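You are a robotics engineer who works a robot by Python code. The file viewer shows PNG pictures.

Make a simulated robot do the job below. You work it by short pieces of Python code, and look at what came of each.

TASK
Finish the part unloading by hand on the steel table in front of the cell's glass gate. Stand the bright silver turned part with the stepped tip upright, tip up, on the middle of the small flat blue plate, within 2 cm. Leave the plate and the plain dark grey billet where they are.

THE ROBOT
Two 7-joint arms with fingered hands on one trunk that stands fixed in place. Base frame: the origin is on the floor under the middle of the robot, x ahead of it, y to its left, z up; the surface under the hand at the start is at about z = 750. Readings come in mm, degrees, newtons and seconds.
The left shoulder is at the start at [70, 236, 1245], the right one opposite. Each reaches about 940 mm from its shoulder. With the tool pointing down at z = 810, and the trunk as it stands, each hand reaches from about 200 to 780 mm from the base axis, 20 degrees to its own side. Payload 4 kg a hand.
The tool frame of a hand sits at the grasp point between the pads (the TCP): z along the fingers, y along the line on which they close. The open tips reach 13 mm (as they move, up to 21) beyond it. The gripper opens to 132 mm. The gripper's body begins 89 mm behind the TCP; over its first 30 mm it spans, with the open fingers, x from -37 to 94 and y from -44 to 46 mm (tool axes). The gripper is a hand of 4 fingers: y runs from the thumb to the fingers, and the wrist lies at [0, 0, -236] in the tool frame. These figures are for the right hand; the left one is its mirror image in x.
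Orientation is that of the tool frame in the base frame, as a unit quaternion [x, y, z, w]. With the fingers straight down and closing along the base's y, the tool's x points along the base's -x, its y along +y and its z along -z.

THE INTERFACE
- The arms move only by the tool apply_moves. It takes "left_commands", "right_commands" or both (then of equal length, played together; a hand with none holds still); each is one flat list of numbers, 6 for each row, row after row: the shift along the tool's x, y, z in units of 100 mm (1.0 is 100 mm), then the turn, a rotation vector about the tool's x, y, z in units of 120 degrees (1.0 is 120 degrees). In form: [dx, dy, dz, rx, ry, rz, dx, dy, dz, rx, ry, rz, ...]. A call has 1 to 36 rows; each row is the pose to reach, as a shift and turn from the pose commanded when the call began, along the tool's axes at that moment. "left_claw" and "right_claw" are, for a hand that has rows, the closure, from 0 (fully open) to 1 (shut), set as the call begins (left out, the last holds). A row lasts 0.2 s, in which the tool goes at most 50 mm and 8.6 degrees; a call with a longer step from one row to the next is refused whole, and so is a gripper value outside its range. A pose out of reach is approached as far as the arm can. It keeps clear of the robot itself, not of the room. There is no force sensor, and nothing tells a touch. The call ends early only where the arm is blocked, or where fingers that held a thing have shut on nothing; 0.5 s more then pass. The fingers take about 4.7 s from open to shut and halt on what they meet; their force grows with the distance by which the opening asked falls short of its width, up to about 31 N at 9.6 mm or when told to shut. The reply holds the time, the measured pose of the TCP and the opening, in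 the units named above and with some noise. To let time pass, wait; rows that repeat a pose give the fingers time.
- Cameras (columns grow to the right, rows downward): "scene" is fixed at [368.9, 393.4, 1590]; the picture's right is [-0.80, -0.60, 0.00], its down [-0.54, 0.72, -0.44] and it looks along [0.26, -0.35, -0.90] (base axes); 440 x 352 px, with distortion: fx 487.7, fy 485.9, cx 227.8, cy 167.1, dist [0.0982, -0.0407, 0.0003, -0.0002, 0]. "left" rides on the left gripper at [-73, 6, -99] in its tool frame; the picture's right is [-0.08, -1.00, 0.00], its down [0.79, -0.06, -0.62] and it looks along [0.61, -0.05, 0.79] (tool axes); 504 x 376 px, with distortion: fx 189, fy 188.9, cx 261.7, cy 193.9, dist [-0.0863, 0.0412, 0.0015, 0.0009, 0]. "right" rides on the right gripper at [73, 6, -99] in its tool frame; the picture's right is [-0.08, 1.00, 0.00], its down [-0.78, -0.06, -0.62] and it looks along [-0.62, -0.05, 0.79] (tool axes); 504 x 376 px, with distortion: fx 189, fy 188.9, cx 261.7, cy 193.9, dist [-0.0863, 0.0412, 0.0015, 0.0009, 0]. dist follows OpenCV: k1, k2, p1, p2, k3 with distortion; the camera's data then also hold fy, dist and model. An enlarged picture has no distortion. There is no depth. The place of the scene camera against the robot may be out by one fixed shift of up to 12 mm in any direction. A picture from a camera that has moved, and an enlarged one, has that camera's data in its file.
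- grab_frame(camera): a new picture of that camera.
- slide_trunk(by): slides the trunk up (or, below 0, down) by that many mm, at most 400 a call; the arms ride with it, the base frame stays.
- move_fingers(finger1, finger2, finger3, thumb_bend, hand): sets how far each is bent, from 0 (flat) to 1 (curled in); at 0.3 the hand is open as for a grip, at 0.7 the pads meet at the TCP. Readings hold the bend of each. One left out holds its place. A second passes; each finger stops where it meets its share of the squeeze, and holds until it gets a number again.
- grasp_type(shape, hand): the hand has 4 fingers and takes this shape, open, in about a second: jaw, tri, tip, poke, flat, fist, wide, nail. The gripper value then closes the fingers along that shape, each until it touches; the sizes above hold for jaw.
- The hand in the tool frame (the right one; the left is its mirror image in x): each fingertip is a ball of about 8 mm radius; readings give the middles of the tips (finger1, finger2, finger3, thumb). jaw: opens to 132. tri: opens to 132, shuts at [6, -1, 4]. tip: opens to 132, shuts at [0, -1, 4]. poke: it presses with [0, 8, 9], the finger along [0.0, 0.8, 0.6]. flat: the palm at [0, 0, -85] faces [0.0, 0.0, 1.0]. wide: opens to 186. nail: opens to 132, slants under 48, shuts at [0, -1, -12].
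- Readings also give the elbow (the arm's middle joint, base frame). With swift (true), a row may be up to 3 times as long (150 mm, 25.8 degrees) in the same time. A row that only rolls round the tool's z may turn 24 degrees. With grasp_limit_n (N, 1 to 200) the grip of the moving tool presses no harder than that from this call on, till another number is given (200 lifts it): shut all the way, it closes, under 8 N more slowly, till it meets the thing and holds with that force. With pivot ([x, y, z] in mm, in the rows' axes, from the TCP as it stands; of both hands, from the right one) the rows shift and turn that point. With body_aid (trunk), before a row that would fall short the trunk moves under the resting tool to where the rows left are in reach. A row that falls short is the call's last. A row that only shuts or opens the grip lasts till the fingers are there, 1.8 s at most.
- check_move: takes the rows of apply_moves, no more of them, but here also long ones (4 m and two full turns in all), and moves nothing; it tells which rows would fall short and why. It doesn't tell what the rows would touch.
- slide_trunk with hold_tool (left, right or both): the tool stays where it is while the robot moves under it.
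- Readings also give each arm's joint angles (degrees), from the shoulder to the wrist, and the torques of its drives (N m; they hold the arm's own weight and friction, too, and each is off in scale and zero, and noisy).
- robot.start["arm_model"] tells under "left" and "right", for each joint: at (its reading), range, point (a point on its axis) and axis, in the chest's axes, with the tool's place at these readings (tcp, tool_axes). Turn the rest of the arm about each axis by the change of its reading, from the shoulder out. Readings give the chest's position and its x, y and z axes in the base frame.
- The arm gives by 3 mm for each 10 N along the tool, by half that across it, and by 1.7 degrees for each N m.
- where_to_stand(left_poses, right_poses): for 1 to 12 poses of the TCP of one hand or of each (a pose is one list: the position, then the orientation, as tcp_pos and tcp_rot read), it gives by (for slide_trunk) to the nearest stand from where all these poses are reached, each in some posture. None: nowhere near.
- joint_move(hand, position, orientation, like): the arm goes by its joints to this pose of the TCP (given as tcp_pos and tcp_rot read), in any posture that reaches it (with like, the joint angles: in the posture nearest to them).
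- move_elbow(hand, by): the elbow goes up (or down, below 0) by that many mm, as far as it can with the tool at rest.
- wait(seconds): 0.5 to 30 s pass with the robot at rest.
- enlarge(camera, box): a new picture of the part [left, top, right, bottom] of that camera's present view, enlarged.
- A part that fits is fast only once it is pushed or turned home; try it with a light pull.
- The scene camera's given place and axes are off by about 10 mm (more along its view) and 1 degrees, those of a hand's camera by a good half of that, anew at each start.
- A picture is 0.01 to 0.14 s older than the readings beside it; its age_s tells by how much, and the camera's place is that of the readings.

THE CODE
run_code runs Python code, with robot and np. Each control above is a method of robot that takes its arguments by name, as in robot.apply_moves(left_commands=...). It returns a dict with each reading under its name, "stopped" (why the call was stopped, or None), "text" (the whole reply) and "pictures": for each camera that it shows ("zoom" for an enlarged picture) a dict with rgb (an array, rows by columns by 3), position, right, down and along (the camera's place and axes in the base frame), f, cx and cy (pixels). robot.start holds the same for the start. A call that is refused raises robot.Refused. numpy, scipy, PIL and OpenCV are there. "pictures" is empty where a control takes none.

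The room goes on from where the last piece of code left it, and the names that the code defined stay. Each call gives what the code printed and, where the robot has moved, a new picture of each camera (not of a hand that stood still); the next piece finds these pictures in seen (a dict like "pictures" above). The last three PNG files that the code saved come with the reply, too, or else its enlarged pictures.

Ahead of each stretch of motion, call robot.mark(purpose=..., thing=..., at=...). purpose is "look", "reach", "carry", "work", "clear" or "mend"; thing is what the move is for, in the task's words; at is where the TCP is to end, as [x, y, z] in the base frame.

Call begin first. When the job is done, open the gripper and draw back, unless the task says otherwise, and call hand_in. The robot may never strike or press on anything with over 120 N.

Request:
begin()

```text
The code runs in /workdir/runs/start0.
clock: 0.0
left_tcp_pos: [390.8, 387.4, 1063.7]
left_tcp_rot: [-0.001, 1.0, 0.001, -0.001]
left_opening: 131.7
left_shape: jaw
left_bend: [0.3, 0.3, 0.3, 0.3]
left_fingertips: [[-23.1, 74.0, 5.1], [0.5, 73.7, 5.5], [23.3, 73.7, 5.3], [0.0, -75.8, 3.6]]
left_joint angles: [-9.7, 124.7, 15.0, 127.4, -69.8, 28.2, -129.8]
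left_joint torques: [11.22, 12.07, 5.25, -4.06, 0.14, -0.03, 0.0]
left_elbow: [135.7, 517.3, 1441.3]
right_tcp_pos: [560.1, -22.7, 968.3]
right_tcp_rot: [0.0, 1.0, -0.001, -0.001]
right_opening: 131.9
right_shape: jaw
right_bend: [0.3, 0.3, 0.3, 0.3]
right_fingertips: [[22.6, 73.6, 5.4], [0.1, 73.9, 5.1], [-23.4, 73.4, 5.0], [0.0, -75.5, 4.5]]
right_joint angles: [101.4, 10.7, -100.2, 81.4, -83.7, 12.2, 70.4]
right_joint torques: [22.55, 0.04, 6.93, -0.23, 0.16, -0.14, -0.08]
right_elbow: [410.0, -268.1, 1306.6]
trunk travel left (down, up): [-724.0, 216.0]
chest position: [4.8, 2.9, 1243.8]
chest axes: [[1.0, 0.0, -0.0033], [0.0, 1.0, -0.0014], [0.0033, 0.0014, 1.0]]
at 0 s; pictures: scene, right, left
```

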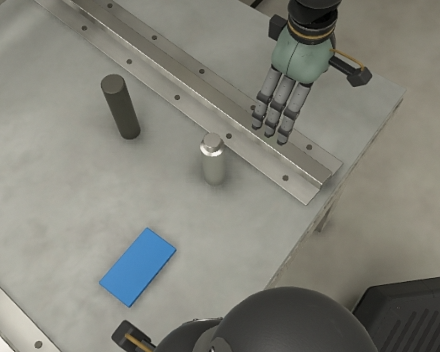

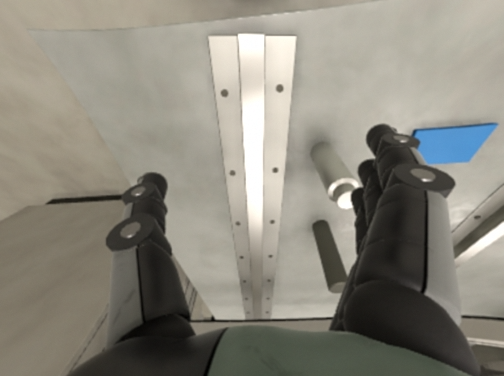

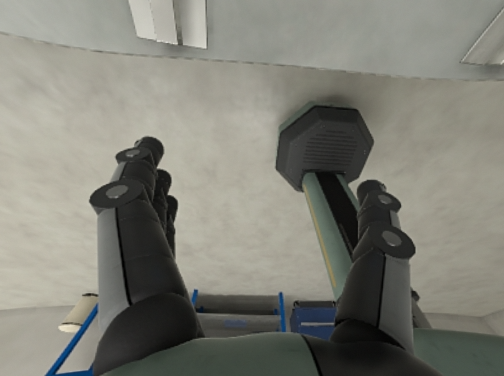

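```python
import numpy as np, cv2
from PIL import Image
print(robot.start.keys())
for k,p in robot.start['pictures'].items():
    print(k,{a:b for a,b in p.items() if a!='rgb'})
print(robot.start['arm_model'])
z1=robot.enlarge(camera='scene',box=[172,120,252,200])
z2=robot.enlarge(camera='scene',box=[85,215,195,315])
z3=robot.enlarge(camera='right',box=[290,125,390,225])
for z in (z1,z2,z3):
    p=z['pictures']['zoom']; print(p['rgb'].shape,{a:b for a,b in p.items() if a!='rgb'})
```

```text
dict_keys(['stopped', 'text', 'clock', 'left_tcp_pos', 'left_tcp_rot', 'left_opening', 'left_shape', 'left_bend', 'left_fingertips', 'left_joint angles', 'left_joint torques', 'left_elbow', 'right_tcp_pos', 'right_tcp_rot', 'right_opening', 'right_shape', 'right_bend', 'right_fingertips', 'right_joint angles', 'right_joint torques', 'right_elbow', 'trunk travel left (down, up)', 'chest position', 'chest axes', 'pictures', 'arm_model'])
scene {'position': array([ 368.9,  393.4, 1590. ]), 'right': array([-0.8013, -0.5983,  0.    ]), 'down': array([-0.5385,  0.7212, -0.4357]), 'along': array([ 0.2607, -0.3491, -0.9001]), 'f': 487.7, 'cx': 227.8, 'cy': 167.1, 'fy': 485.9, 'dist': array([ 0.0982, -0.0407,  0.0003, -0.0002,  0.    ]), 'model': 'radial', 'age_s': 0.103}
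right {'position': array([ 486.8,  -19.2, 1067.3]), 'right': array([ 0.0791,  0.9969, -0.0015]), 'down': array([ 0.7853, -0.0614,  0.6161]), 'along': array([ 0.6141, -0.0499, -0.7877]), 'f': 189.0, 'cx': 261.7, 'cy': 193.9, 'fy': 188.9, 'dist': array([-0.0863,  0.0412,  0.0015,  0.0009,  0.    ]), 'model': 'radial', 'age_s': 0.131}
left {'position': array([ 465.6,  391.3, 1160.5]), 'right': array([ 7.70e-02, -9.97e-01,  3.00e-04]), 'down': array([-0.7855, -0.0605,  0.6158]), 'along': array([-0.614 , -0.0477, -0.7878]), 'f': 189.0, 'cx': 261.7, 'cy': 193.9, 'fy': 188.9, 'dist': array([-0.0863,  0.0412,  0.0015,  0.0009,  0.    ]), 'model': 'radial', 'age_s': 0.112}
{'left': {'at': [-9.73, 124.69, 15.01, 127.41, -69.76, 28.17, -129.77], 'range': [[-66.0, 170.0], [-23.0, 147.0], [-147.0, 147.0], [2.0, 144.0], [-84.0, 84.0], [-115.0, 115.0], [-172.0, 172.0]], 'point': [[65.9, 160.5, 0.7], [65.9, 233.7, 0.8], [75.7, 319.3, 59.4], [129.6, 514.4, 197.8], [354.6, 359.5, 128.1], [383.5, 383.3, 59.1], [383.8, 383.4, 4.1]], 'axis': [[0.0, -1.0, -0.0014], [0.9862, 0.0002, -0.1657], [-0.0943, -0.8215, -0.5624], [0.1238, 0.5508, -0.8254], [-0.675, -0.563, -0.477], [-0.6397, 0.7687, -0.002], [-0.0055, -0.002, 1.0]], 'slides': [False, False, False, False, False, False, False], 'tcp': [384.8, 383.8, -177.2], 'tool_axes': [[-1.0, 0.0001, -0.0055], [0.0, 1.0, 0.002], [0.0055, 0.002, -1.0]]}, 'right': {'at': [101.4, 10.74, -100.15, 81.44, -83.72, 12.15, 70.4], 'range': [[-66.0, 170.0], [-23.0, 147.0], [-147.0, 147.0], [2.0, 144.0], [-84.0, 84.0], [-115.0, 115.0], [-172.0, 172.0]], 'point': [[65.9, -164.0, 0.3], [65.9, -237.3, 0.2], [166.2, -256.7, 20.7], [407.0, -271.7, 64.4], [535.5, -21.8, 42.2], [551.5, -27.3, -34.5], [551.8, -27.2, -89.5]], 'axis': [[0.0, -1.0, -0.0014], [0.201, 0.0014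, -0.9796], [0.9624, -0.1866, 0.1972], [-0.1657, 0.1718, 0.9711], [0.9197, -0.3284, 0.215], [0.3356, 0.942, 0.0033], [0.0054, 0.0016, -1.0]], 'slides': [False, False, False, False, False, False, False], 'tcp': [552.8, -26.9, -270.8], 'tool_axes': [[-1.0, 0.0002, -0.0054], [0.0002, 1.0, 0.0016], [0.0054, 0.0016, -1.0]]}}
(351, 440, 3) {'position': array([ 368.9,  393.4, 1590. ]), 'right': array([-0.8013, -0.5983,  0.    ]), 'down': array([-0.5385,  0.7212, -0.4357]), 'along': array([ 0.2607, -0.3491, -0.9001]), 'f': 2132.2, 'cx': 288.8, 'cy': 206.4, 'age_s': 0.103}
(351, 440, 3) {'position': array([ 368.9,  393.4, 1590. ]), 'right': array([-0.8013, -0.5983,  0.    ]), 'down': array([-0.5385,  0.7212, -0.4357]), 'along': array([ 0.2607, -0.3491, -0.9001]), 'f': 1720.1, 'cx': 526.7, 'cy': -168.2, 'age_s': 0.103}
(376, 504, 3) {'position': array([ 486.8,  -19.2, 1067.3]), 'right': array([ 0.0791,  0.9969, -0.0015]), 'down': array([ 0.7853, -0.0614,  0.6161]), 'along': array([ 0.6141, -0.0499, -0.7877]), 'f': 684.8, 'cx': -41.0, 'cy': 260.2, 'age_s': 0.131}
at 0 s; pictures: 002_zoom.png, 003_zoom.png, 004_zoom.png
```

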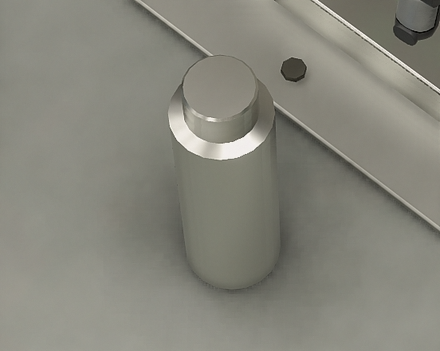

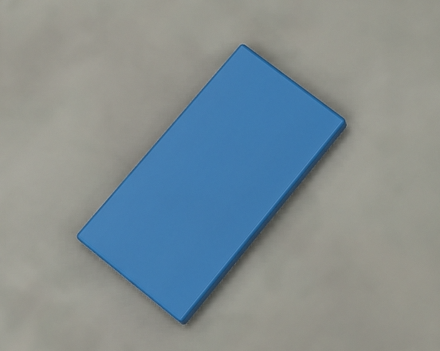

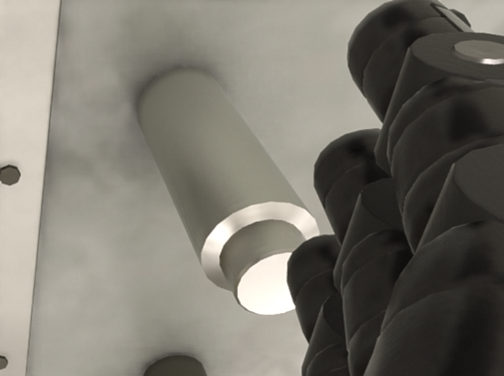

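```python
from scipy.spatial.transform import Rotation as Rot
def ray(p,u,v):
    if 'dist' in p and p.get('dist') is not None:
        K=np.array([[p['f'],0,p['cx']],[0,p['fy'],p['cy']],[0,0,1]])
        x,y=cv2.undistortPoints(np.array([[[u,v]]],float),K,np.array(p['dist']))[0,0]
    else:
        x,y=(u-p['cx'])/p['f'],(v-p['cy'])/p['f']
    d=x*p['right']+y*p['down']+p['along']
    return np.array(p['position'],float),d/np.linalg.norm(d)
def atz(p,u,v,z):
    o,d=ray(p,u,v); return o+d*(z-o[2])/d[2]
def tri(*rs):
    A=np.zeros((3,3));b=np.zeros(3)
    for o,d in rs:
        M=np.eye(3)-np.outer(d,d);A+=M;b+=M@o
    X=np.linalg.solve(A,b)
    return X,[float(np.linalg.norm((np.eye(3)-np.outer(d,d))@(X-o))) for o,d in rs]
def proj(p,X):
    X=np.atleast_2d(X)-p['position']
    c=np.stack([X@p['right'],X@p['down'],X@p['along']],1)
    if 'dist' in p:
        K=np.array([[p['f'],0,p['cx']],[0,p['fy'],p['cy']],[0,0,1]])
        return cv2.projectPoints(c,np.zeros(3),np.zeros(3),K,np.array(p['dist']))[0][:,0]
    return c[:,:2]/c[:,2:]*p['f']+[p['cx'],p['cy']]
np.set_printoptions(precision=1,suppress=True)
P1,P2,P3=[z['pictures']['zoom'] for z in (z1,z2,z3)]
print('top',tri(ray(P1,220,87),ray(P3,274,283)))
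print('shoulder',tri(ray(P1,221,113),ray(P3,261,249)))
print('bottom',tri(ray(P1,233,249),ray(P3,181,105)))
for z in (750,760):
    c=[atz(P2,*uv,z) for uv in [(243,44),(345,120),(183,319),(78,237)]]
    print(np.array(c),np.mean(c,0))
z4=robot.enlarge(camera='right',box=[404,105,504,185]);P4=z4['pictures']['zoom']
z5=robot.enlarge(camera='right',box=[190,20,320,120]);P5=z5['pictures']['zoom']
z6=robot.enlarge(camera='scene',box=[240,110,360,215]);P6=z6['pictures']['zoom']
```

```text
top (array([639.1,  83.9, 877. ]), [13.01015795227605, 13.010157952275987])
shoulder (array([638.6,  85.5, 858.1]), [12.86921307249763, 12.869213072497677])
bottom (array([638.6,  86.7, 732.2]), [13.97630621121404, 13.97630621121433])
[[656.4 251.2 750. ]
 [589.1 250.9 750. ]
 [589.1 372.7 750. ]
 [656.1 374.  750. ]] [622.7 312.2 750. ]
[[652.9 252.9 760. ]
 [586.5 252.6 760. ]
 [586.5 372.9 760. ]
 [652.7 374.2 760. ]] [619.7 313.2 760. ]
at 0 s; pictures: 005_zoom.png, 006_zoom.png, 007_zoom.png
```

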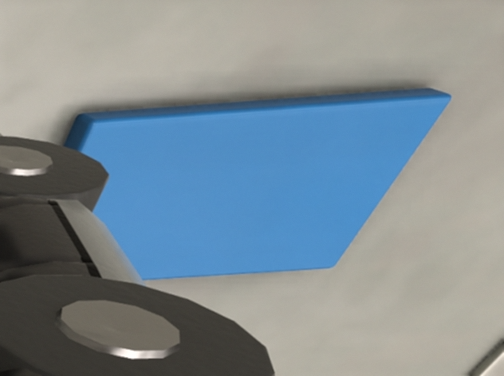

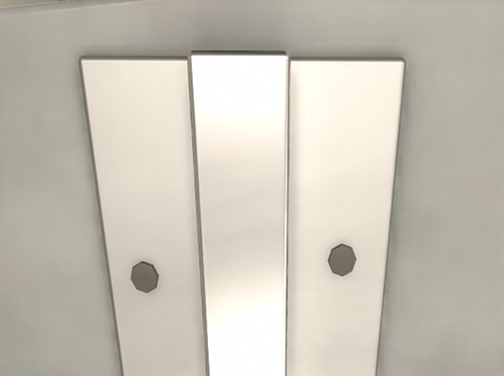

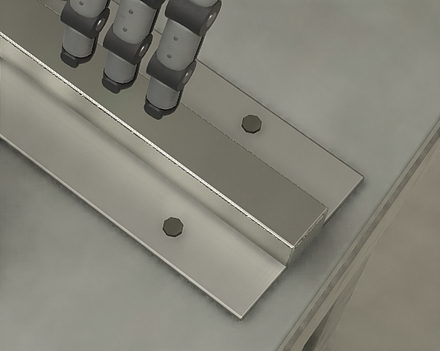

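```python
S=robot.start
def T(r,h='right'):
    return np.array(r[h+'_tcp_pos']),Rot.from_quat(r[h+'_tcp_rot']).as_matrix()
p0,R0=T(S)
tips=p0+np.array(S['right_fingertips'])@R0.T
print(tips)
print(proj(S['pictures']['scene'],tips)); print(proj(S['pictures']['right'],tips))
def Z(cam,box): return robot.enlarge(camera=cam,box=box)['pictures']['zoom']
def show(p,name,pts=None,s=2):
    im=cv2.resize(p['rgb'],None,fx=s,fy=s,interpolation=cv2.INTER_CUBIC)
    if pts is not None:
        for u,v in proj(p,pts):
            if abs(u)<5000 and abs(v)<5000: cv2.circle(im,(int(round((u+.5)*s-.5)),int(round((v+.5)*s-.5))),2,(255,0,0),-1)
    Image.fromarray(im).save(name)
P7=Z('scene',[235,80,315,155]); show(P7,'a.png',tips)
P8=Z('right',[330,110,450,230]); show(P8,'b.png',tips)
P9=Z('right',[100,155,200,255]); show(P9,'c.png',tips)
```

```text
[[537.5  50.9 962.8]
 [560.   51.2 963.1]
 [583.5  50.7 963.1]
 [560.1 -98.2 964. ]]
[[274.7 124. ]
 [262.2 116.3]
 [249.6 108.2]
 [316.1  51.8]]
[[384.8 146.1]
 [375.1 177.5]
 [365.5 204. ]
 [158.7 192.2]]
at 0 s; pictures: a.png, b.png, c.png
```

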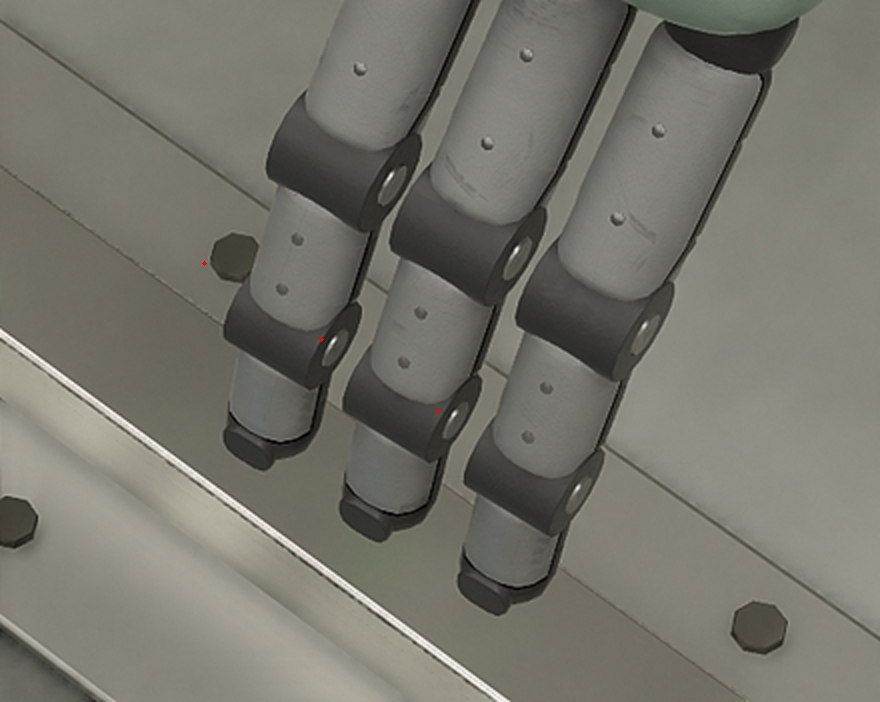

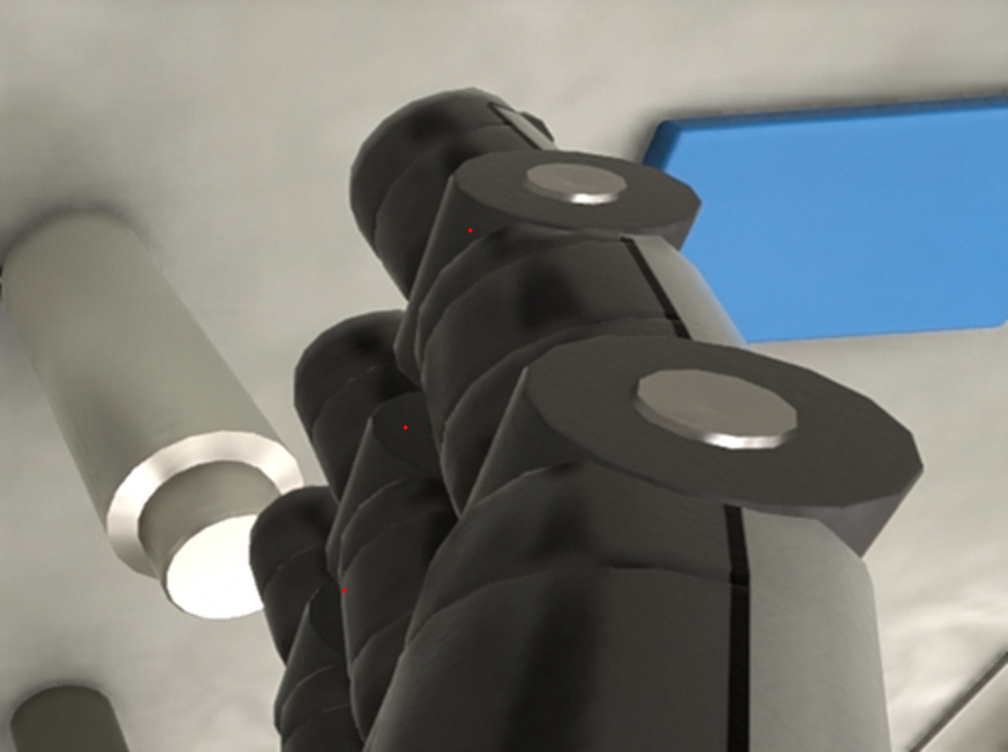

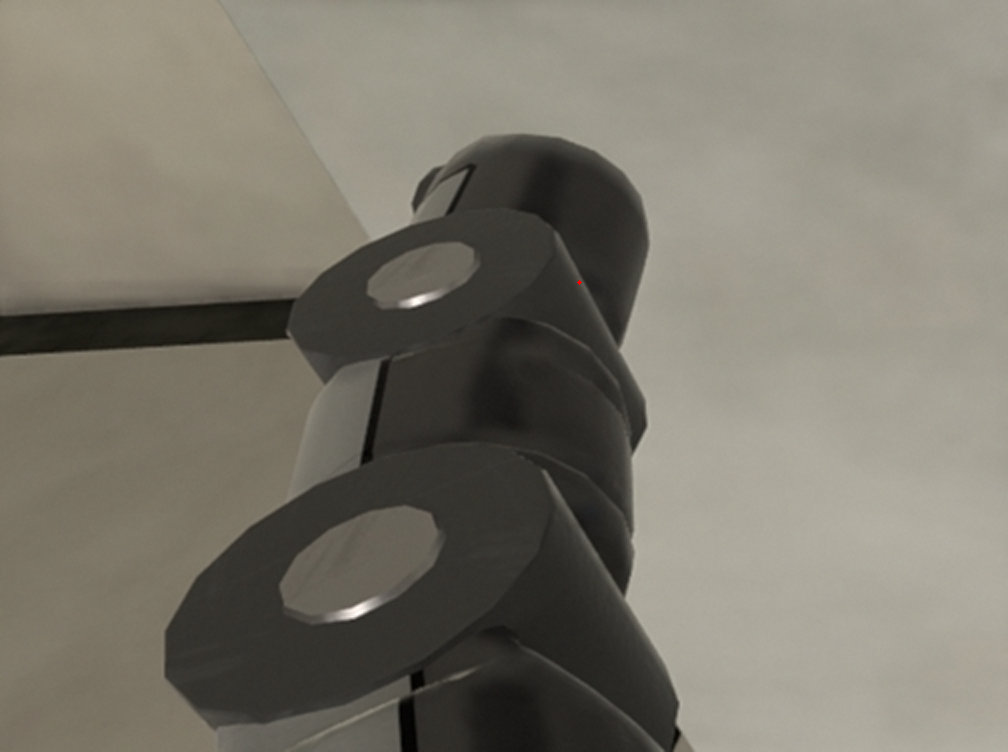

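```python
def blob(cam,u,v,h=30):
    W,H=(440,352) if cam=='scene' else (504,376)
    l=min(max(u-h*1.25,0),W-2.5*h);t=min(max(v-h,0),H-2*h)
    p=Z(cam,[int(l),int(t),int(l+2.5*h),int(t+2*h)])
    base=robot.grab_frame(camera=cam)['pictures'][cam]
    o,d=ray(base,u,v); uu,vv=proj(p,o+500*d)[0]
    g=cv2.GaussianBlur(cv2.cvtColor(p['rgb'],cv2.COLOR_RGB2GRAY),(3,3),0).astype(float)
    r=40; x0,y0=max(int(uu-r),0),max(int(vv-r),0)
    w=g[y0:int(vv+r),x0:int(uu+r)]
    c=g[int(vv)-3:int(vv)+4,int(uu)-3:int(uu)+4].min()
    th=(c+np.median(w))/2
    n,lab,st,ce=cv2.connectedComponentsWithStats((w<th).astype(np.uint8))
    i=1+np.argmin(np.linalg.norm(ce[1:]+[x0,y0]-[uu,vv],axis=1)+1000*(st[1:,4]<20))
    q=ce[i]+[x0,y0]
    print(cam,u,v,q-[uu,vv],st[i,2:])
    return p,q[0],q[1]
sc=[(285,178),(308,147),(229,136),(177,97),(202,71),(129,62),(154,37)]
rc=[(279,88),(224,93),(275,170),(272,222),(237,223),(270,256),(241,257)]
holes=[(blob('scene',*a),blob('right',*b)) for a,b in zip(sc,rc)]
for a,b in holes: print(tri(ray(*a),ray(*b)),atz(*a,755),atz(*b,755))
show(P1,'a.png');show(P3,'b.png');show(P4,'c.png')
```

```text
scene 285 178 [ 2.5 -0.1] [ 36  35 979]
right 279 88 [5.1 2.2] [  49   56 1978]
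scene 308 147 [6.9 0.5] [ 36  34 928]
right 224 93 [4.1 1.6] [  47   54 1883]
scene 229 136 [-1.  -0.4] [ 34  33 883]
right 275 170 [3.1 1.7] [  39   38 1096]
scene 177 97 [0.7 2.1] [ 35  31 809]
right 272 222 [ 4.  -0.1] [ 32  27 647]
scene 202 71 [-0.8  1.6] [ 33  30 764]
right 237 223 [6.2 4.4] [ 30  24 561]
scene 129 62 [ 1.3 -2.2] [ 33  29 762]
right 270 256 [4.  2.1] [ 24  18 331]
scene 154 37 [2.2 3.3] [ 34  28 735]
right 241 257 [5.1 2.8] [ 25  18 310]
(array([528. ,   5.9, 717. ]), [11.11913225075429, 11.119132250754378]) [510.3  23.  755. ] [533.6   3.6 755. ]
(array([531.2, -91.1, 696.7]), [10.818264333602869, 10.818264333602844]) [510.4 -59.3 755. ] [533.4 -79.5 755. ]
(array([668.1,  -1.7, 741.2]), [14.458470449351916, 14.458470449351532]) [649.9  13.7 755. ] [675.1  -8.1 755. ]
(array([801.6, -10.1, 753.2]), [15.226880096201134, 15.226880096201256]) [788.3   4.4 755. ] [816.8 -19.7 755. ]
(array([794.4, -88.4, 762.1]), [14.549610468078269, 14.54961046807835]) [788.1 -77.2 755. ] [ 816.5 -103.   755. ]
(array([936.5, -19.8, 756.3]), [15.697442363101091, 15.697442363101064]) [925.4  -4.7 755. ] [958.3 -31.4 755. ]
(array([929.7, -98.2, 762.2]), [14.998138006530562, 14.998138006530498]) [924.9 -85.7 755. ] [ 957.8 -114.6  755. ]
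at 0 s; pictures: a.png, b.png, c.png
```

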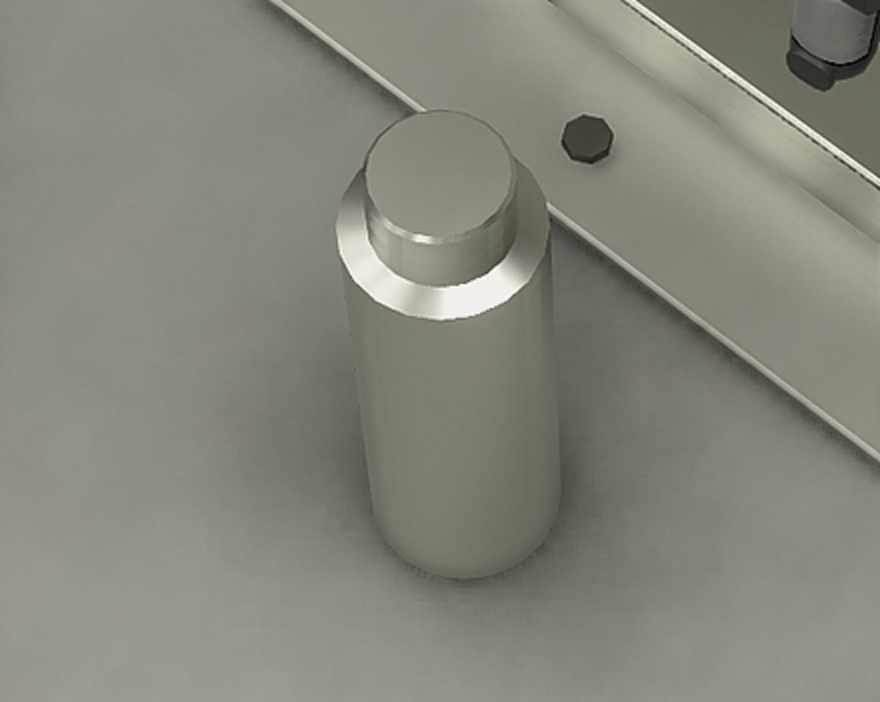

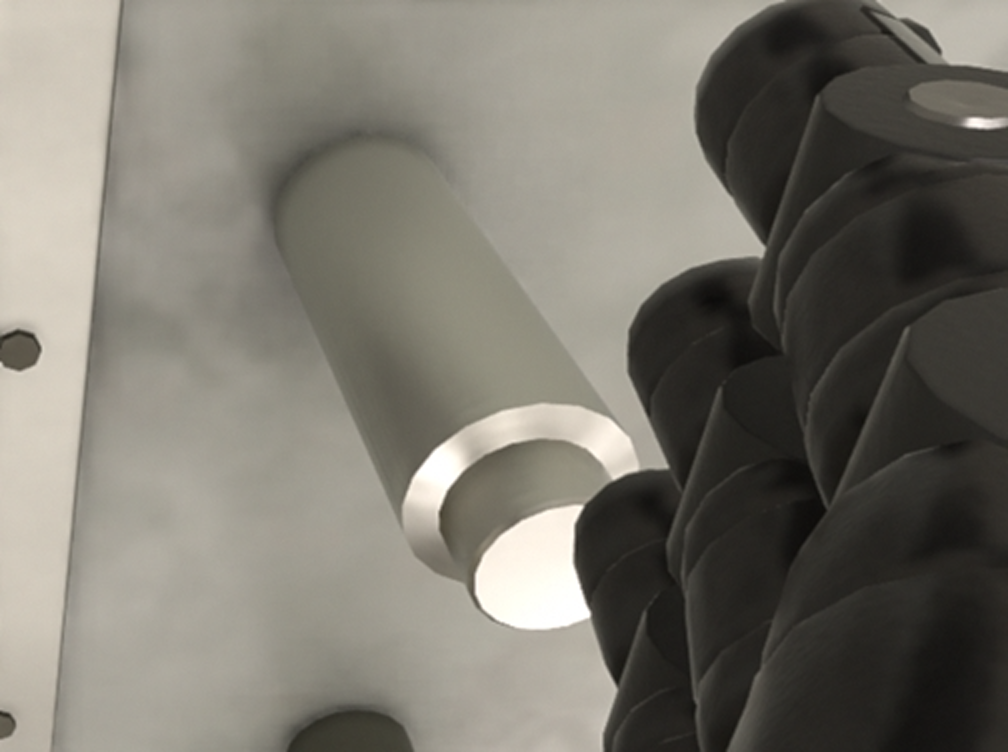

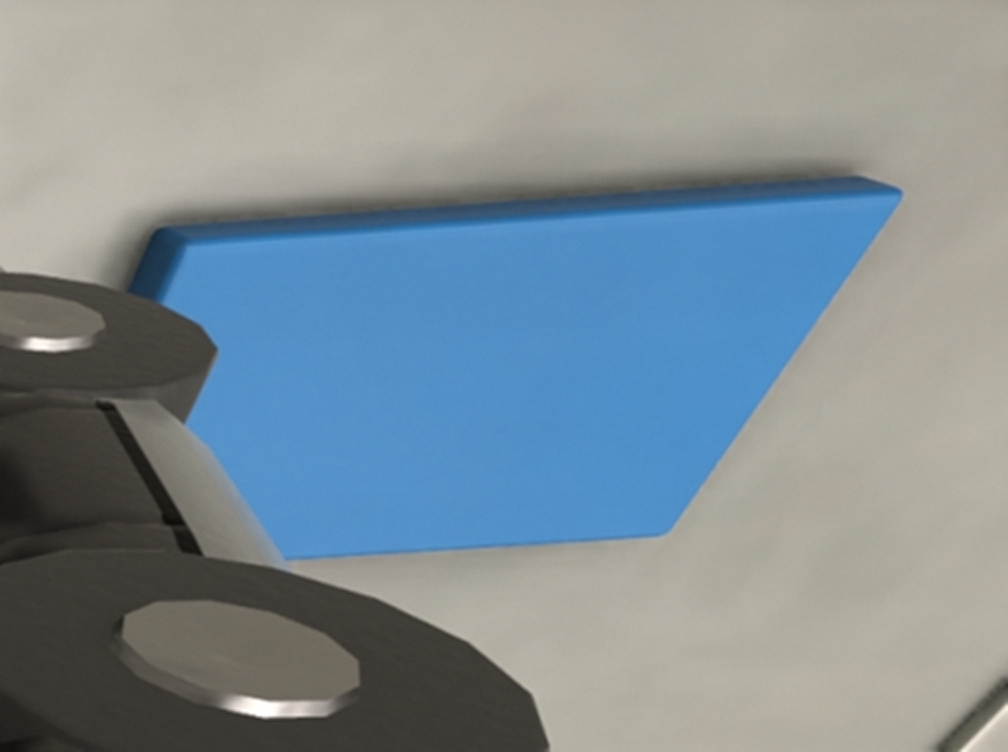

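```python
from scipy.optimize import least_squares
def h(u,v): return ((u+.5)/2-.5,(v+.5)/2-.5)
obs=[] # cam, pic, u, v, name, sigma(px)
for i,(a,b) in enumerate(holes):
    obs.append(('scene',*a,f'h{i}',1.0));obs.append(('right',*b,f'h{i}',1.5))
obs+=[('scene',P1,*h(440,174),'top',1),('right',P3,*h(547,567),'top',1.5),
('scene',P1,*h(466,496),'bot',2.5),('right',P3,*h(358,208),'bot',2.5),
('scene',P2,346,120,'c0',1.5),('right',P4,*h(186,241),'c0',2),
('scene',P2,182,320,'c1',1.5),('right',P4,*h(906,192),'c1',2),
('scene',P2,77,237,'c2',1.5),('right',P4,*h(667,535),'c2',2),
('scene',P2,243,43,'c3',1.5),
('scene',P7,*h(511,567),'t0',5),('scene',P7,*h(393,493),'t1',5),('scene',P7,*h(277,420),'t2',5),
('right',P8,*h(447,178),'t0',4),('right',P8,*h(372,383),'t1',4),('right',P8,*h(316,548),'t2',4),('right',P9,*h(545,228),'t3',4)]
known={f't{i}':tips[i] for i in range(4)}
def corr(p,c):
    q=dict(p);M=np.stack([p['right'],p['down'],p['along']],1)
    q['position']=p['position']+M@c[:3]
    M=M@Rot.from_rotvec(np.radians(c[3:])).as_matrix()
    q['right'],q['down'],q['along']=M.T
    return q
def unpack(x):
    cams={'scene':x[:6],'right':x[6:12]}
    zt,zh,zp,H=x[12:16];P=dict(known)
    P['top']=np.r_[x[16:18],zt+H];P['bot']=np.r_[x[16:18],zt]
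    for i in range(4):P[f'c{i}']=np.r_[x[18+2*i:20+2*i],zt+zp]
    for i in range(7):P[f'h{i}']=np.r_[x[26+2*i:28+2*i],zt+zh]
    return cams,P
def res(x):
    cams,P=unpack(x);r=[]
    for c,p,u,v,n,s in obs: r+=list((proj(corr(p,cams[c]),P[n])[0]-[u,v])/s)
    r+=list(x[:6]/[10,10,15,1,1,1])+list(x[6:12]/[5,5,7,.6,.6,.6])+[(x[12]-750)/8,(x[13]-5)/3,(x[14]-10)/3]
    return np.array(r)
x0=np.r_[np.zeros(12),750,5,10,130,640,85,590,250,590,370,656,370,656,250,np.concatenate([atz(*a,755)[:2] for a,b in holes])]
def fit():
    global cams,PT,sol
    sol=least_squares(res,x0);cams,PT=unpack(sol.x)
    sd=np.sqrt(np.diag(np.linalg.inv(sol.jac.T@sol.jac)))
    print(sol.cost,cams,sol.x[12:16]);print('sd',sd[:20]);print({k:v for k,v in PT.items() if k not in known});print(sol.fun)
    print('plate',np.mean([PT[f'c{i}'] for i in range(4)],0))
fit()
q=corr(P1,cams['scene']);d=(PT['top']-q['position'])@q['along']
print('tip d',75.5*d/q['f'],'body d',107.5*(d+20)/q['f'])
qs=corr(S['pictures']['scene'],cams['scene']);print('billet',atz(qs,130,131,750),atz(qs,113,84,890))
```

```text
5.733856202512687 {'scene': array([-4.2, -7.6, -2.3,  1.3, -0.6,  0.5]), 'right': array([ 3.6,  4.9,  0.3, -0.1, -0.2, -0.2])} [748.9   6.8  10.  139.4]
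sd [4.  3.  7.3 0.2 0.3 0.3 1.  0.6 0.7 0.2 0.3 0.3 3.3 1.6 1.9 2.1 1.6 1.1
 2.  2.6]
{'top': array([651.6,  79.7, 888.3]), 'bot': array([651.6,  79.7, 748.9]), 'c0': array([616.7, 238.2, 759. ]), 'c1': array([617.3, 361.4, 759. ]), 'c2': array([685.6, 361.9, 759. ]), 'c3': array([685.7, 237.7, 759. ]), 'h0': array([538.8,   5.8, 755.7]), 'h1': array([538.7, -78.1, 755.7]), 'h2': array([681.6,  -5.8, 755.7]), 'h3': array([824.6, -17.5, 755.7]), 'h4': array([ 824.6, -101.6,  755.7]), 'h5': array([967.4, -29.2, 755.7]), 'h6': array([ 967.2, -113. ,  755.7])}
[ 0.1 -0.1  0.2  0.1 -0.2  0.2 -0.3 -0.   0.3  0.1  0.2  0.5 -0.   0.1
 -0.1  0.1 -0.1  0.  -0.1 -0.1 -0.1 -0.  -0.  -0.2 -0.1 -0.2  0.1 -0.5
  0.1  0.3  0.5  0.   0.2 -0.4 -1.1  0.8  0.   0.2 -0.1  0.1 -0.1  0.1
 -0.1 -0.1 -0.  -0.4  0.3 -0.1 -0.   0.  -0.3 -0.6 -0.2 -0.2 -0.4 -0.4
 -0.8 -0.   0.8 -0.3  0.4  0.1 -0.1 -0.3 -0.4 -0.8 -0.2  1.3 -0.6  0.5
  0.7  1.   0.  -0.2 -0.3 -0.3 -0.1  0.6  0. ]
plate [651.3 299.8 759. ]
tip d 28.989519005477646 body d 42.28481564310369
billet [852.1 100.1 750. ] [862.5  92.7 890. ]
at 0 s; pictures: none, as the robot has not moved
```

```python
Rd=Rot.from_quat([0,1,0,0]).as_matrix()
cmd={'left':T(S,'left'),'right':T(S,'right')}
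def rows(hand,poses):
    p,R=cmd[hand];out=[]
    for q,Q in poses:
        out+=list(R.T@(np.array(q)-p)/100)+list(np.degrees(Rot.from_matrix(R.T@Q).as_rotvec())/120)
    return [float(v) for v in out]
way=[(652,80,925),(652,80,840),(652,80,880),(651,300,880),(651,300,850),(651,300,960)]
for hd in ('left','right'):
    print(hd,robot.check_move(**{hd+'_commands':rows(hd,[(w,Rd) for w in way])})['text'])
print(robot.check_move(left_commands=rows('left',[(w,Rd) for w in way]),right_commands=rows('right',[((530,-120,968),Rd)]*6))['text'])
show(Z('right',[150,240,390,370]),'a.png');show(S['pictures']['scene'],'b.png');show(S['pictures']['right'],'c.png')
```

```text
left left hand would fall short: row 1, 2, 3, 4, 5, 6 (row 1: joint 1, 2 at its end (1 is at the shoulder); short by 164.0 mm and 0.0 degrees; another posture of the arm reaches the last pose; with body_aid the robot looks for a place from which the rows are in reach)
left fingertips at the last pose, as now bent (base frame): [[674.0, 372.0, 956.0], [651.0, 372.0, 956.0], [628.0, 372.0, 956.0], [651.0, 222.0, 957.0]]
right right hand would fall short: row 2, 3, 4, 5, 6 (row 2: joint 2, 3 at its end (1 is at the shoulder); short by 44.0 mm and 0.0 degrees; no clear posture reaches the last pose from here; with body_aid the robot looks for a place from which the rows are in reach)
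right fingertips at the last pose, as now bent (base frame): [[626.0, 372.0, 958.0], [649.0, 372.0, 958.0], [672.0, 372.0, 958.0], [649.0, 223.0, 959.0]]
left hand would fall short: row 1, 2, 3, 4, 5, 6 (row 1: joint 1, 2 at its end (1 is at the shoulder); short by 164.0 mm and 0.0 degrees; another posture of the arm reaches the last pose; with body_aid the robot looks for a place from which the rows are in reach)
left fingertips at the last pose, as now bent (base frame): [[674.0, 372.0, 956.0], [651.0, 372.0, 956.0], [628.0, 372.0, 956.0], [651.0, 222.0, 957.0]]
right fingertips at the last pose, as now bent (base frame): [[505.0, -48.0, 965.0], [528.0, -48.0, 965.0], [551.0, -48.0, 965.0], [528.0, -197.0, 966.0]]
at 0 s; pictures: scene, a.png, b.png, c.png
```

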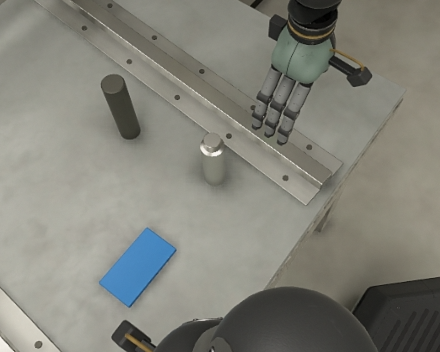

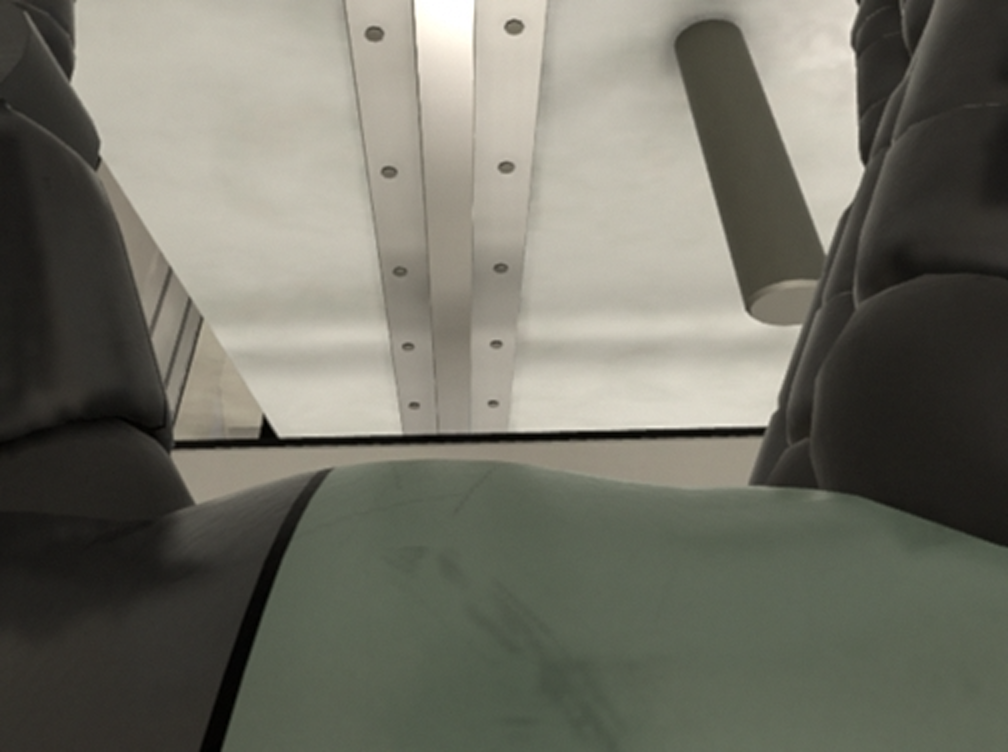

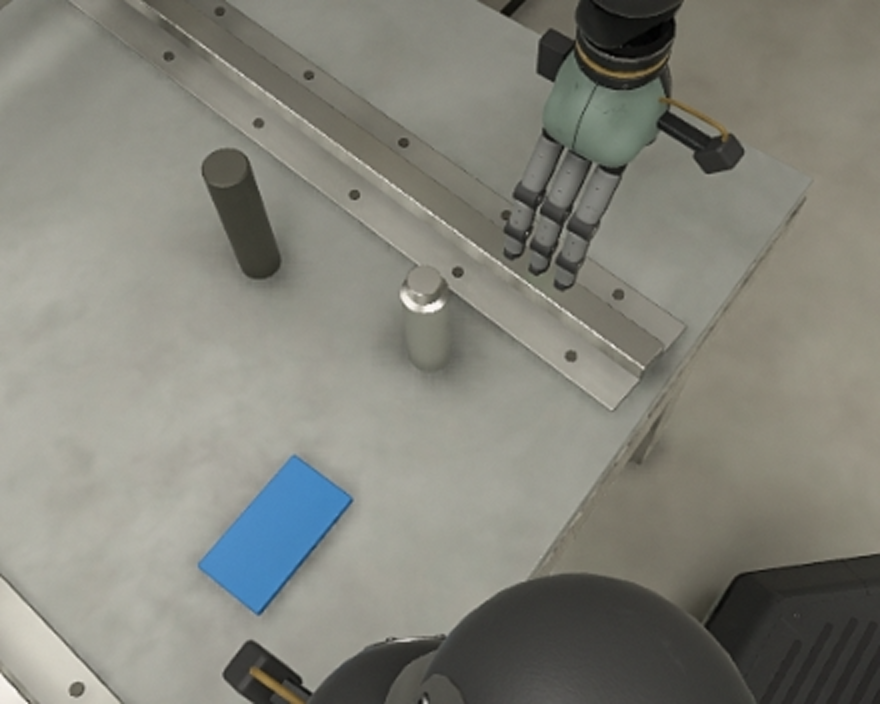

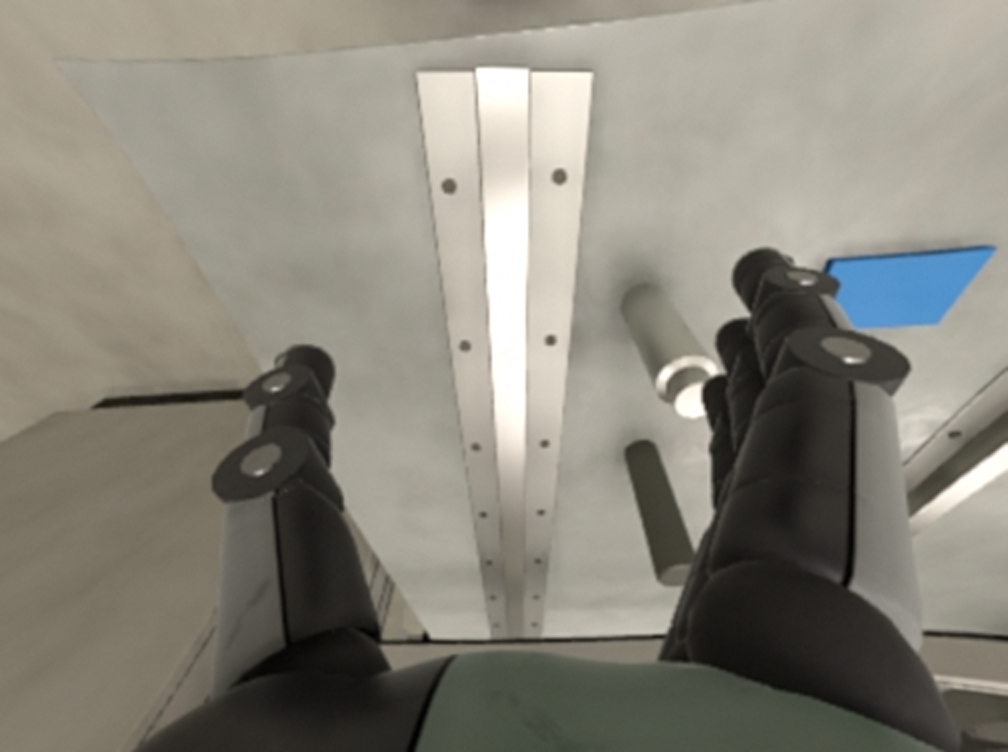

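```python
AM=S['arm_model'];CP=np.array(S['chest position']);CA=np.array(S['chest axes']).T
def fk(hand,q,dz=0):
    m=AM[hand];R=np.eye(3);t=np.zeros(3);pts=[]
    for i in range(7):
        a=np.array(m['axis'][i]);a=a/np.linalg.norm(a);p=np.array(m['point'][i])
        pts.append(R@p+t)
        Ri=Rot.from_rotvec(a*np.radians(q[i]-m['at'][i])).as_matrix()
        t=t+R@(p-Ri@p);R=R@Ri
    o=CP+[0,0,dz]
    return CA@(R@np.array(m['tcp'])+t)+o,CA@R@np.array(m['tool_axes']).T,np.array(pts)@CA.T+o
def ik(hand,p,R,q0,w=0.02,dz=0,wm=0.0):
    lo,hi=np.array(AM[hand]['range']).T
    def f(q):
        a,B,_=fk(hand,q,dz)
        return np.r_[a-p,5*np.degrees(Rot.from_matrix(R.T@B).as_rotvec()),w*(q-q0),wm*((2*q-lo-hi)/(hi-lo))**4]
    s=least_squares(f,np.clip(q0,lo+1e-3,hi-1e-3),bounds=(lo,hi),max_nfev=60)
    return s.x,np.linalg.norm(s.fun[:6])
print(fk('left',AM['left']['at'])[:2])
rng=np.random.default_rng(0)
lo,hi=np.array(AM['left']['range']).T
for w in [(652,80,940),(652,80,840),(651,300,850)]:
    sols=[]
    for k in range(14):
        q,e=ik('left',np.array(w),Rd,rng.uniform(lo,hi),w=0,wm=1)
        if e<2 and not any(np.abs(q-s).max()<10 for s in sols): sols.append(q);print(w,q,round(e,1),fk('left',q)[2][3])
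print(robot.where_to_stand(left_poses=[list(w)+[0,1,0,0] for w in way])['text'])
print(robot.where_to_stand(right_poses=[list(w)+[0,1,0,0] for w in way])['text'])
```

```text
(array([ 389. ,  386.5, 1064.8]), array([[-1.,  0.,  0.],
       [ 0.,  1.,  0.],
       [-0.,  0., -1.]]))
(652, 80, 940) [ 106.4    3.4 -126.6   60.5  -66.    31.3 -121.5] 0.0 [ 410.1  232.  1324.4]
(652, 80, 840) [  41.2   -8.1  -19.9   64.7   24.4 -107.5   86.8] 0.0 [ 318.5  177.3 1005.8]
(652, 80, 840) [  93.3    2.4 -122.7   52.3  -65.1   21.9 -126.1] 0.0 [ 419.3  224.7 1247. ]
(651, 300, 850) [  37.6    3.4    6.    73.1   -2.6 -110.8   85.6] 0.0 [306.8 260.8 988.4]
(651, 300, 850) [  37.6    4.9    1.9   72.9    7.7 -110.9   78.4] 0.0 [306.5 267.2 988.9]
(651, 300, 850) [  96.7   27.5 -124.6   61.7  -64.3   19.8 -143.1] 0.0 [ 390.7  373.9 1263.9]
(651, 300, 850) [ 97.4 -14.5 125.9  62.5  62.1  21.5 -51.1] 0.0 [ 412.9  174.1 1269.7]
by: -100.0
by: None
at 0 s; pictures: scene
```

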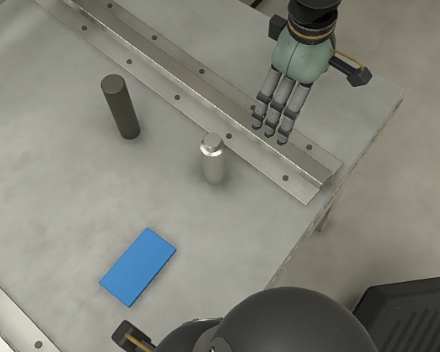

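```python
qa=np.array(AM['left']['at']);qb=np.array([106.4,3.4,-126.6,60.5,-66,31.3,-121.5])
for s in np.linspace(0,1,9):
    p,R,pts=fk('left',qa+(qb-qa)*s);print(p,np.degrees(Rot.from_matrix(R@Rd.T).as_rotvec()),pts[3])
for w in way: print(w,robot.where_to_stand(left_poses=[list(w)+[0,1,0,0]])['text'])
for via in [(600,387,980),(520,420,930),(480,387,900),(650,330,1000),(450,250,950),(560,460,960)]:
    ws=[via]+way
    print(via,robot.check_move(left_commands=rows('left',[(w,Rd) for w in ws]),right_commands=rows('right',[((530,-140,968),Rd)]*len(ws)))['text'].split('\n')[0])
```

```text
[ 389.   386.5 1064.8] [ 0.  -0.1 -0. ] [ 135.1  517.6 1440.5]
[ 401.5  416.8 1035.1] [-15.7  -2.4  17. ] [  92.3  564.5 1361.1]
[422.4 399.2 981.9] [-31.4   0.   26.9] [  93.3  583.8 1268.5]
[454.2 332.2 929.5] [-43.4   6.5  29.6] [ 138.   574.2 1188. ]
[484.7 234.4 894.4] [-48.7  14.6  26.1] [ 213.4  537.6 1140.7]
[504.9 138.1 875.9] [-45.6  20.7  18.8] [ 298.2  478.5 1137.5]
[524.9  74.8 867.1] [-34.8  21.4  10.5] [ 369.5  403.4 1176.5]
[569.8  59.2 877.1] [-18.6  14.6   3.8] [ 409.6  319.  1245.1]
[652.3  80.3 940.2] [ 0. -0.  0.] [ 410.1  232.  1324.5]
(652, 80, 925) by: 0.0
(652, 80, 840) by: -100.0
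(652, 80, 880) by: -100.0
(651, 300, 880) by: -100.0
(651, 300, 850) by: -100.0
(651, 300, 960) by: 0.0
(600, 387, 980) left hand would fall short: row 2, 3, 4, 5, 6, 7 (row 2: joint 1, 2 at its end (1 is at the shoulder); short by 217.0 mm and 0.0 degrees; another posture of the arm reaches the last pose; with body_aid the robot looks for a place from which the rows are in reach)
(520, 420, 930) left hand would fall short: row 2, 3, 4, 5, 6, 7 (row 2: joint 1, 2 at its end (1 is at the shoulder); short by 192.0 mm and 0.0 degrees; another posture of the arm reaches the last pose; with body_aid the robot looks for a place from which the rows are in reach)
(480, 387, 900) left hand would fall short: row 2, 3, 4, 5, 6, 7 (row 2: joint 1, 2 at its end (1 is at the shoulder); short by 187.0 mm and 0.0 degrees; another posture of the arm reaches the last pose; with body_aid the robot looks for a place from which the rows are in reach)
(650, 330, 1000) left hand would fall short: row 1, 2, 3, 4, 5, 6, 7 (row 1: joint 1, 2 at its end (1 is at the shoulder); short by 13.0 mm and 0.0 degrees; another posture of the arm reaches the last pose; with body_aid the robot looks for a place from which the rows are in reach)
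(450, 250, 950) left hand would fall short: row 2, 3, 4, 5, 6, 7 (row 2: joint 1, 2 at its end (1 is at the shoulder); short by 171.0 mm and 0.0 degrees; another posture of the arm reaches the last pose; with body_aid the robot looks for a place from which the rows are in reach)
(560, 460, 960) left hand would fall short: row 2, 3, 4, 5, 6, 7 (row 2: joint 1, 2 at its end (1 is at the shoulder); short by 208.0 mm and 0.0 degrees; another posture of the arm reaches the last pose; with body_aid the robot looks for a place from which the rows are in reach)
at 0 s; pictures: scene
```

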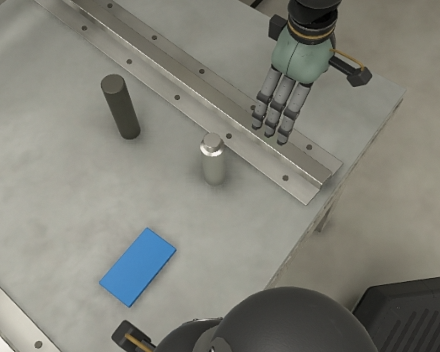

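```python
for w in [(600,220,1010),(620,260,1020),(580,260,1020),(560,230,1000)]:
  for seed in ([110,25,-115,85,-76,25,-135],[118,20,-135,85,-60,25,-135]):
    q,e=ik('left',np.array(w),Rd,np.array(seed,float),w=0.02,wm=0.3)
    path=[fk('left',qa+(q-qa)*s) for s in np.linspace(0,1,21)]
    P=np.array([a[0] for a in path]);tl=max(np.degrees(np.arccos(min(1,-a[1][2,2]))) for a in path)
    print(w,q,round(e,1),'min z',P[:,2].min().round(),'min y',P[:,1].min().round(),'tilt',round(tl),'mid',P[10],P[15],'elbow',path[-1][2][3])
```

```text
(600, 220, 1010) [ 114.5   29.3 -117.7   83.4  -77.5   22.8 -128.5] 0.0 min z 942.0 min y 187.0 tilt 39 mid [461.3 312.2 953. ] [516.  198.2 944.3] elbow [ 364.7  382.3 1362.4]
(600, 220, 1010) [ 122.    25.6 -131.2   86.4  -65.8   30.1 -123.3] 0.0 min z 944.0 min y 153.0 tilt 44 mid [460.  268.1 954. ] [503.9 156.3 943.6] elbow [ 355.9  365.4 1398. ]
(620, 260, 1020) [ 115.6   29.9 -120.8   76.7  -78.2   25.3 -136.5] 0.0 min z 933.0 min y 219.0 tilt 39 mid [464.4 328.9 946.3] [527.  225.  935.8] elbow [ 361.5  386.1 1365.5]
(620, 260, 1020) [ 122.5   26.2 -134.6   80.1  -66.5   33.2 -130.6] 0.0 min z 932.0 min y 183.0 tilt 45 mid [461.8 283.9 945.1] [514.6 183.  932.4] elbow [ 353.6  370.  1398.4]
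(580, 260, 1020) [ 117.4   35.9 -118.5   88.9  -78.8   22.1 -130.4] 0.0 min z 953.0 min y 222.0 tilt 36 mid [449.9 328.3 962.3] [504.1 228.7 955.2] elbow [ 341.7  418.1 1367.6]
(580, 260, 1020) [ 125.8   31.7 -133.2   91.6  -66.7   29.2 -125.6] 0.0 min z 953.0 min y 183.0 tilt 42 mid [450.1 282.2 961.5] [494.  184.  953.1] elbow [ 332.9  399.6 1406.4]
(560, 230, 1000) [ 115.3   35.7 -116.5   95.   -77.2   19.2 -123.3] 0.0 min z 952.0 min y 197.0 tilt 36 mid [444.3 314.5 961.8] [490.7 207.6 952.6] elbow [ 346.5  416.7 1358.8]
(560, 230, 1000) [ 124.1   31.4 -131.    97.3  -65.    25.7 -118.8] 0.0 min z 953.0 min y 160.0 tilt 42 mid [445.6 269.  962.9] [480.8 162.8 952.8] elbow [ 337.9  397.4 1400.3]
at 0 s; pictures: none, as the robot has not moved
```

```python
w=[575,225,990]
q,e=ik('left',np.array(w),Rd,np.array([113,32,-116,90,-77,19,-124.]),w=0.02,wm=0.3)
P=np.array([fk('left',qa+(q-qa)*s)[0] for s in np.linspace(0,1,21)]);print(q,P.min(0))
robot.mark(purpose='reach',thing='bright silver turned part',at=w)
r=robot.joint_move(hand='left',position=w,orientation=[0,1,0,0],like=[float(v) for v in q])
print(r['text'])
cmd['left']=(np.array(w,float),Rd)
```

```text
[ 113.9   33.3 -117.4   91.1  -75.8   19.5 -124.6] [389.  191.1 940.4]
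clock: 6.0
left_tcp_pos: [574.5, 225.7, 991.1]
left_tcp_rot: [0.0, 1.0, -0.003, -0.001]
left_opening: 131.8
left_shape: jaw
left_bend: [0.3, 0.3, 0.3, 0.3]
left_fingertips: [[-23.1, 74.0, 5.1], [0.5, 73.7, 5.5], [23.3, 73.7, 5.3], [0.0, -75.8, 3.6]]
left_joint angles: [114.5, 34.0, -117.7, 92.3, -75.5, 19.7, -124.1]
left_joint torques: [23.04, -2.08, 6.75, -2.64, 0.15, -0.06, 0.02]
left_elbow: [353.6, 409.0, 1359.8]
right_tcp_pos: [560.0, -22.9, 968.4]
right_tcp_rot: [0.0, 1.0, -0.001, -0.001]
right_opening: 131.9
right_shape: jaw
right_bend: [0.3, 0.3, 0.3, 0.3]
right_fingertips: [[22.6, 73.6, 5.4], [0.1, 73.9, 5.1], [-23.4, 73.4, 5.0], [0.0, -75.5, 4.5]]
right_joint angles: [101.5, 10.7, -100.1, 81.6, -83.8, 12.2, 70.6]
right_joint torques: [22.61, 0.07, 7.08, -0.36, 0.15, -0.15, -0.13]
right_elbow: [410.0, -268.1, 1306.6]
trunk travel left (down, up): [-724.0, 216.0]
chest position: [6.2, 0.7, 1244.4]
chest axes: [[1.0, 0.0, -0.0042], [0.0, 1.0, -0.0008], [0.0042, 0.0008, 1.0]]
at 6 s; pictures: scene, left
```

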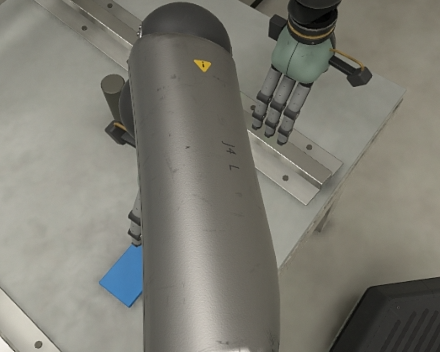

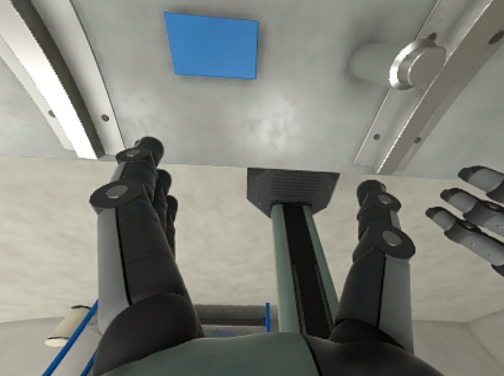

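```python
pl,Rl=T(r,'left');ltips=pl+np.array(r['left_fingertips'])@Rl.T
allp=np.array(list(PT.values())+list(ltips))
L1=Z('left',[150,0,280,95]);show(L1,'a.png',allp)
L2=Z('left',[335,20,460,110]);show(L2,'b.png',allp)
L3=Z('left',[345,150,495,260]);show(L3,'c.png',allp)
lh={'h0':blob('left',377,137),'h1':blob('left',417,140)}
```

```text
left 377 137 [ 0.4 -0.2] [  43   41 1266]
left 417 140 [5.8 2. ] [  48   40 1237]
at 6 s; pictures: a.png, b.png, c.png
```

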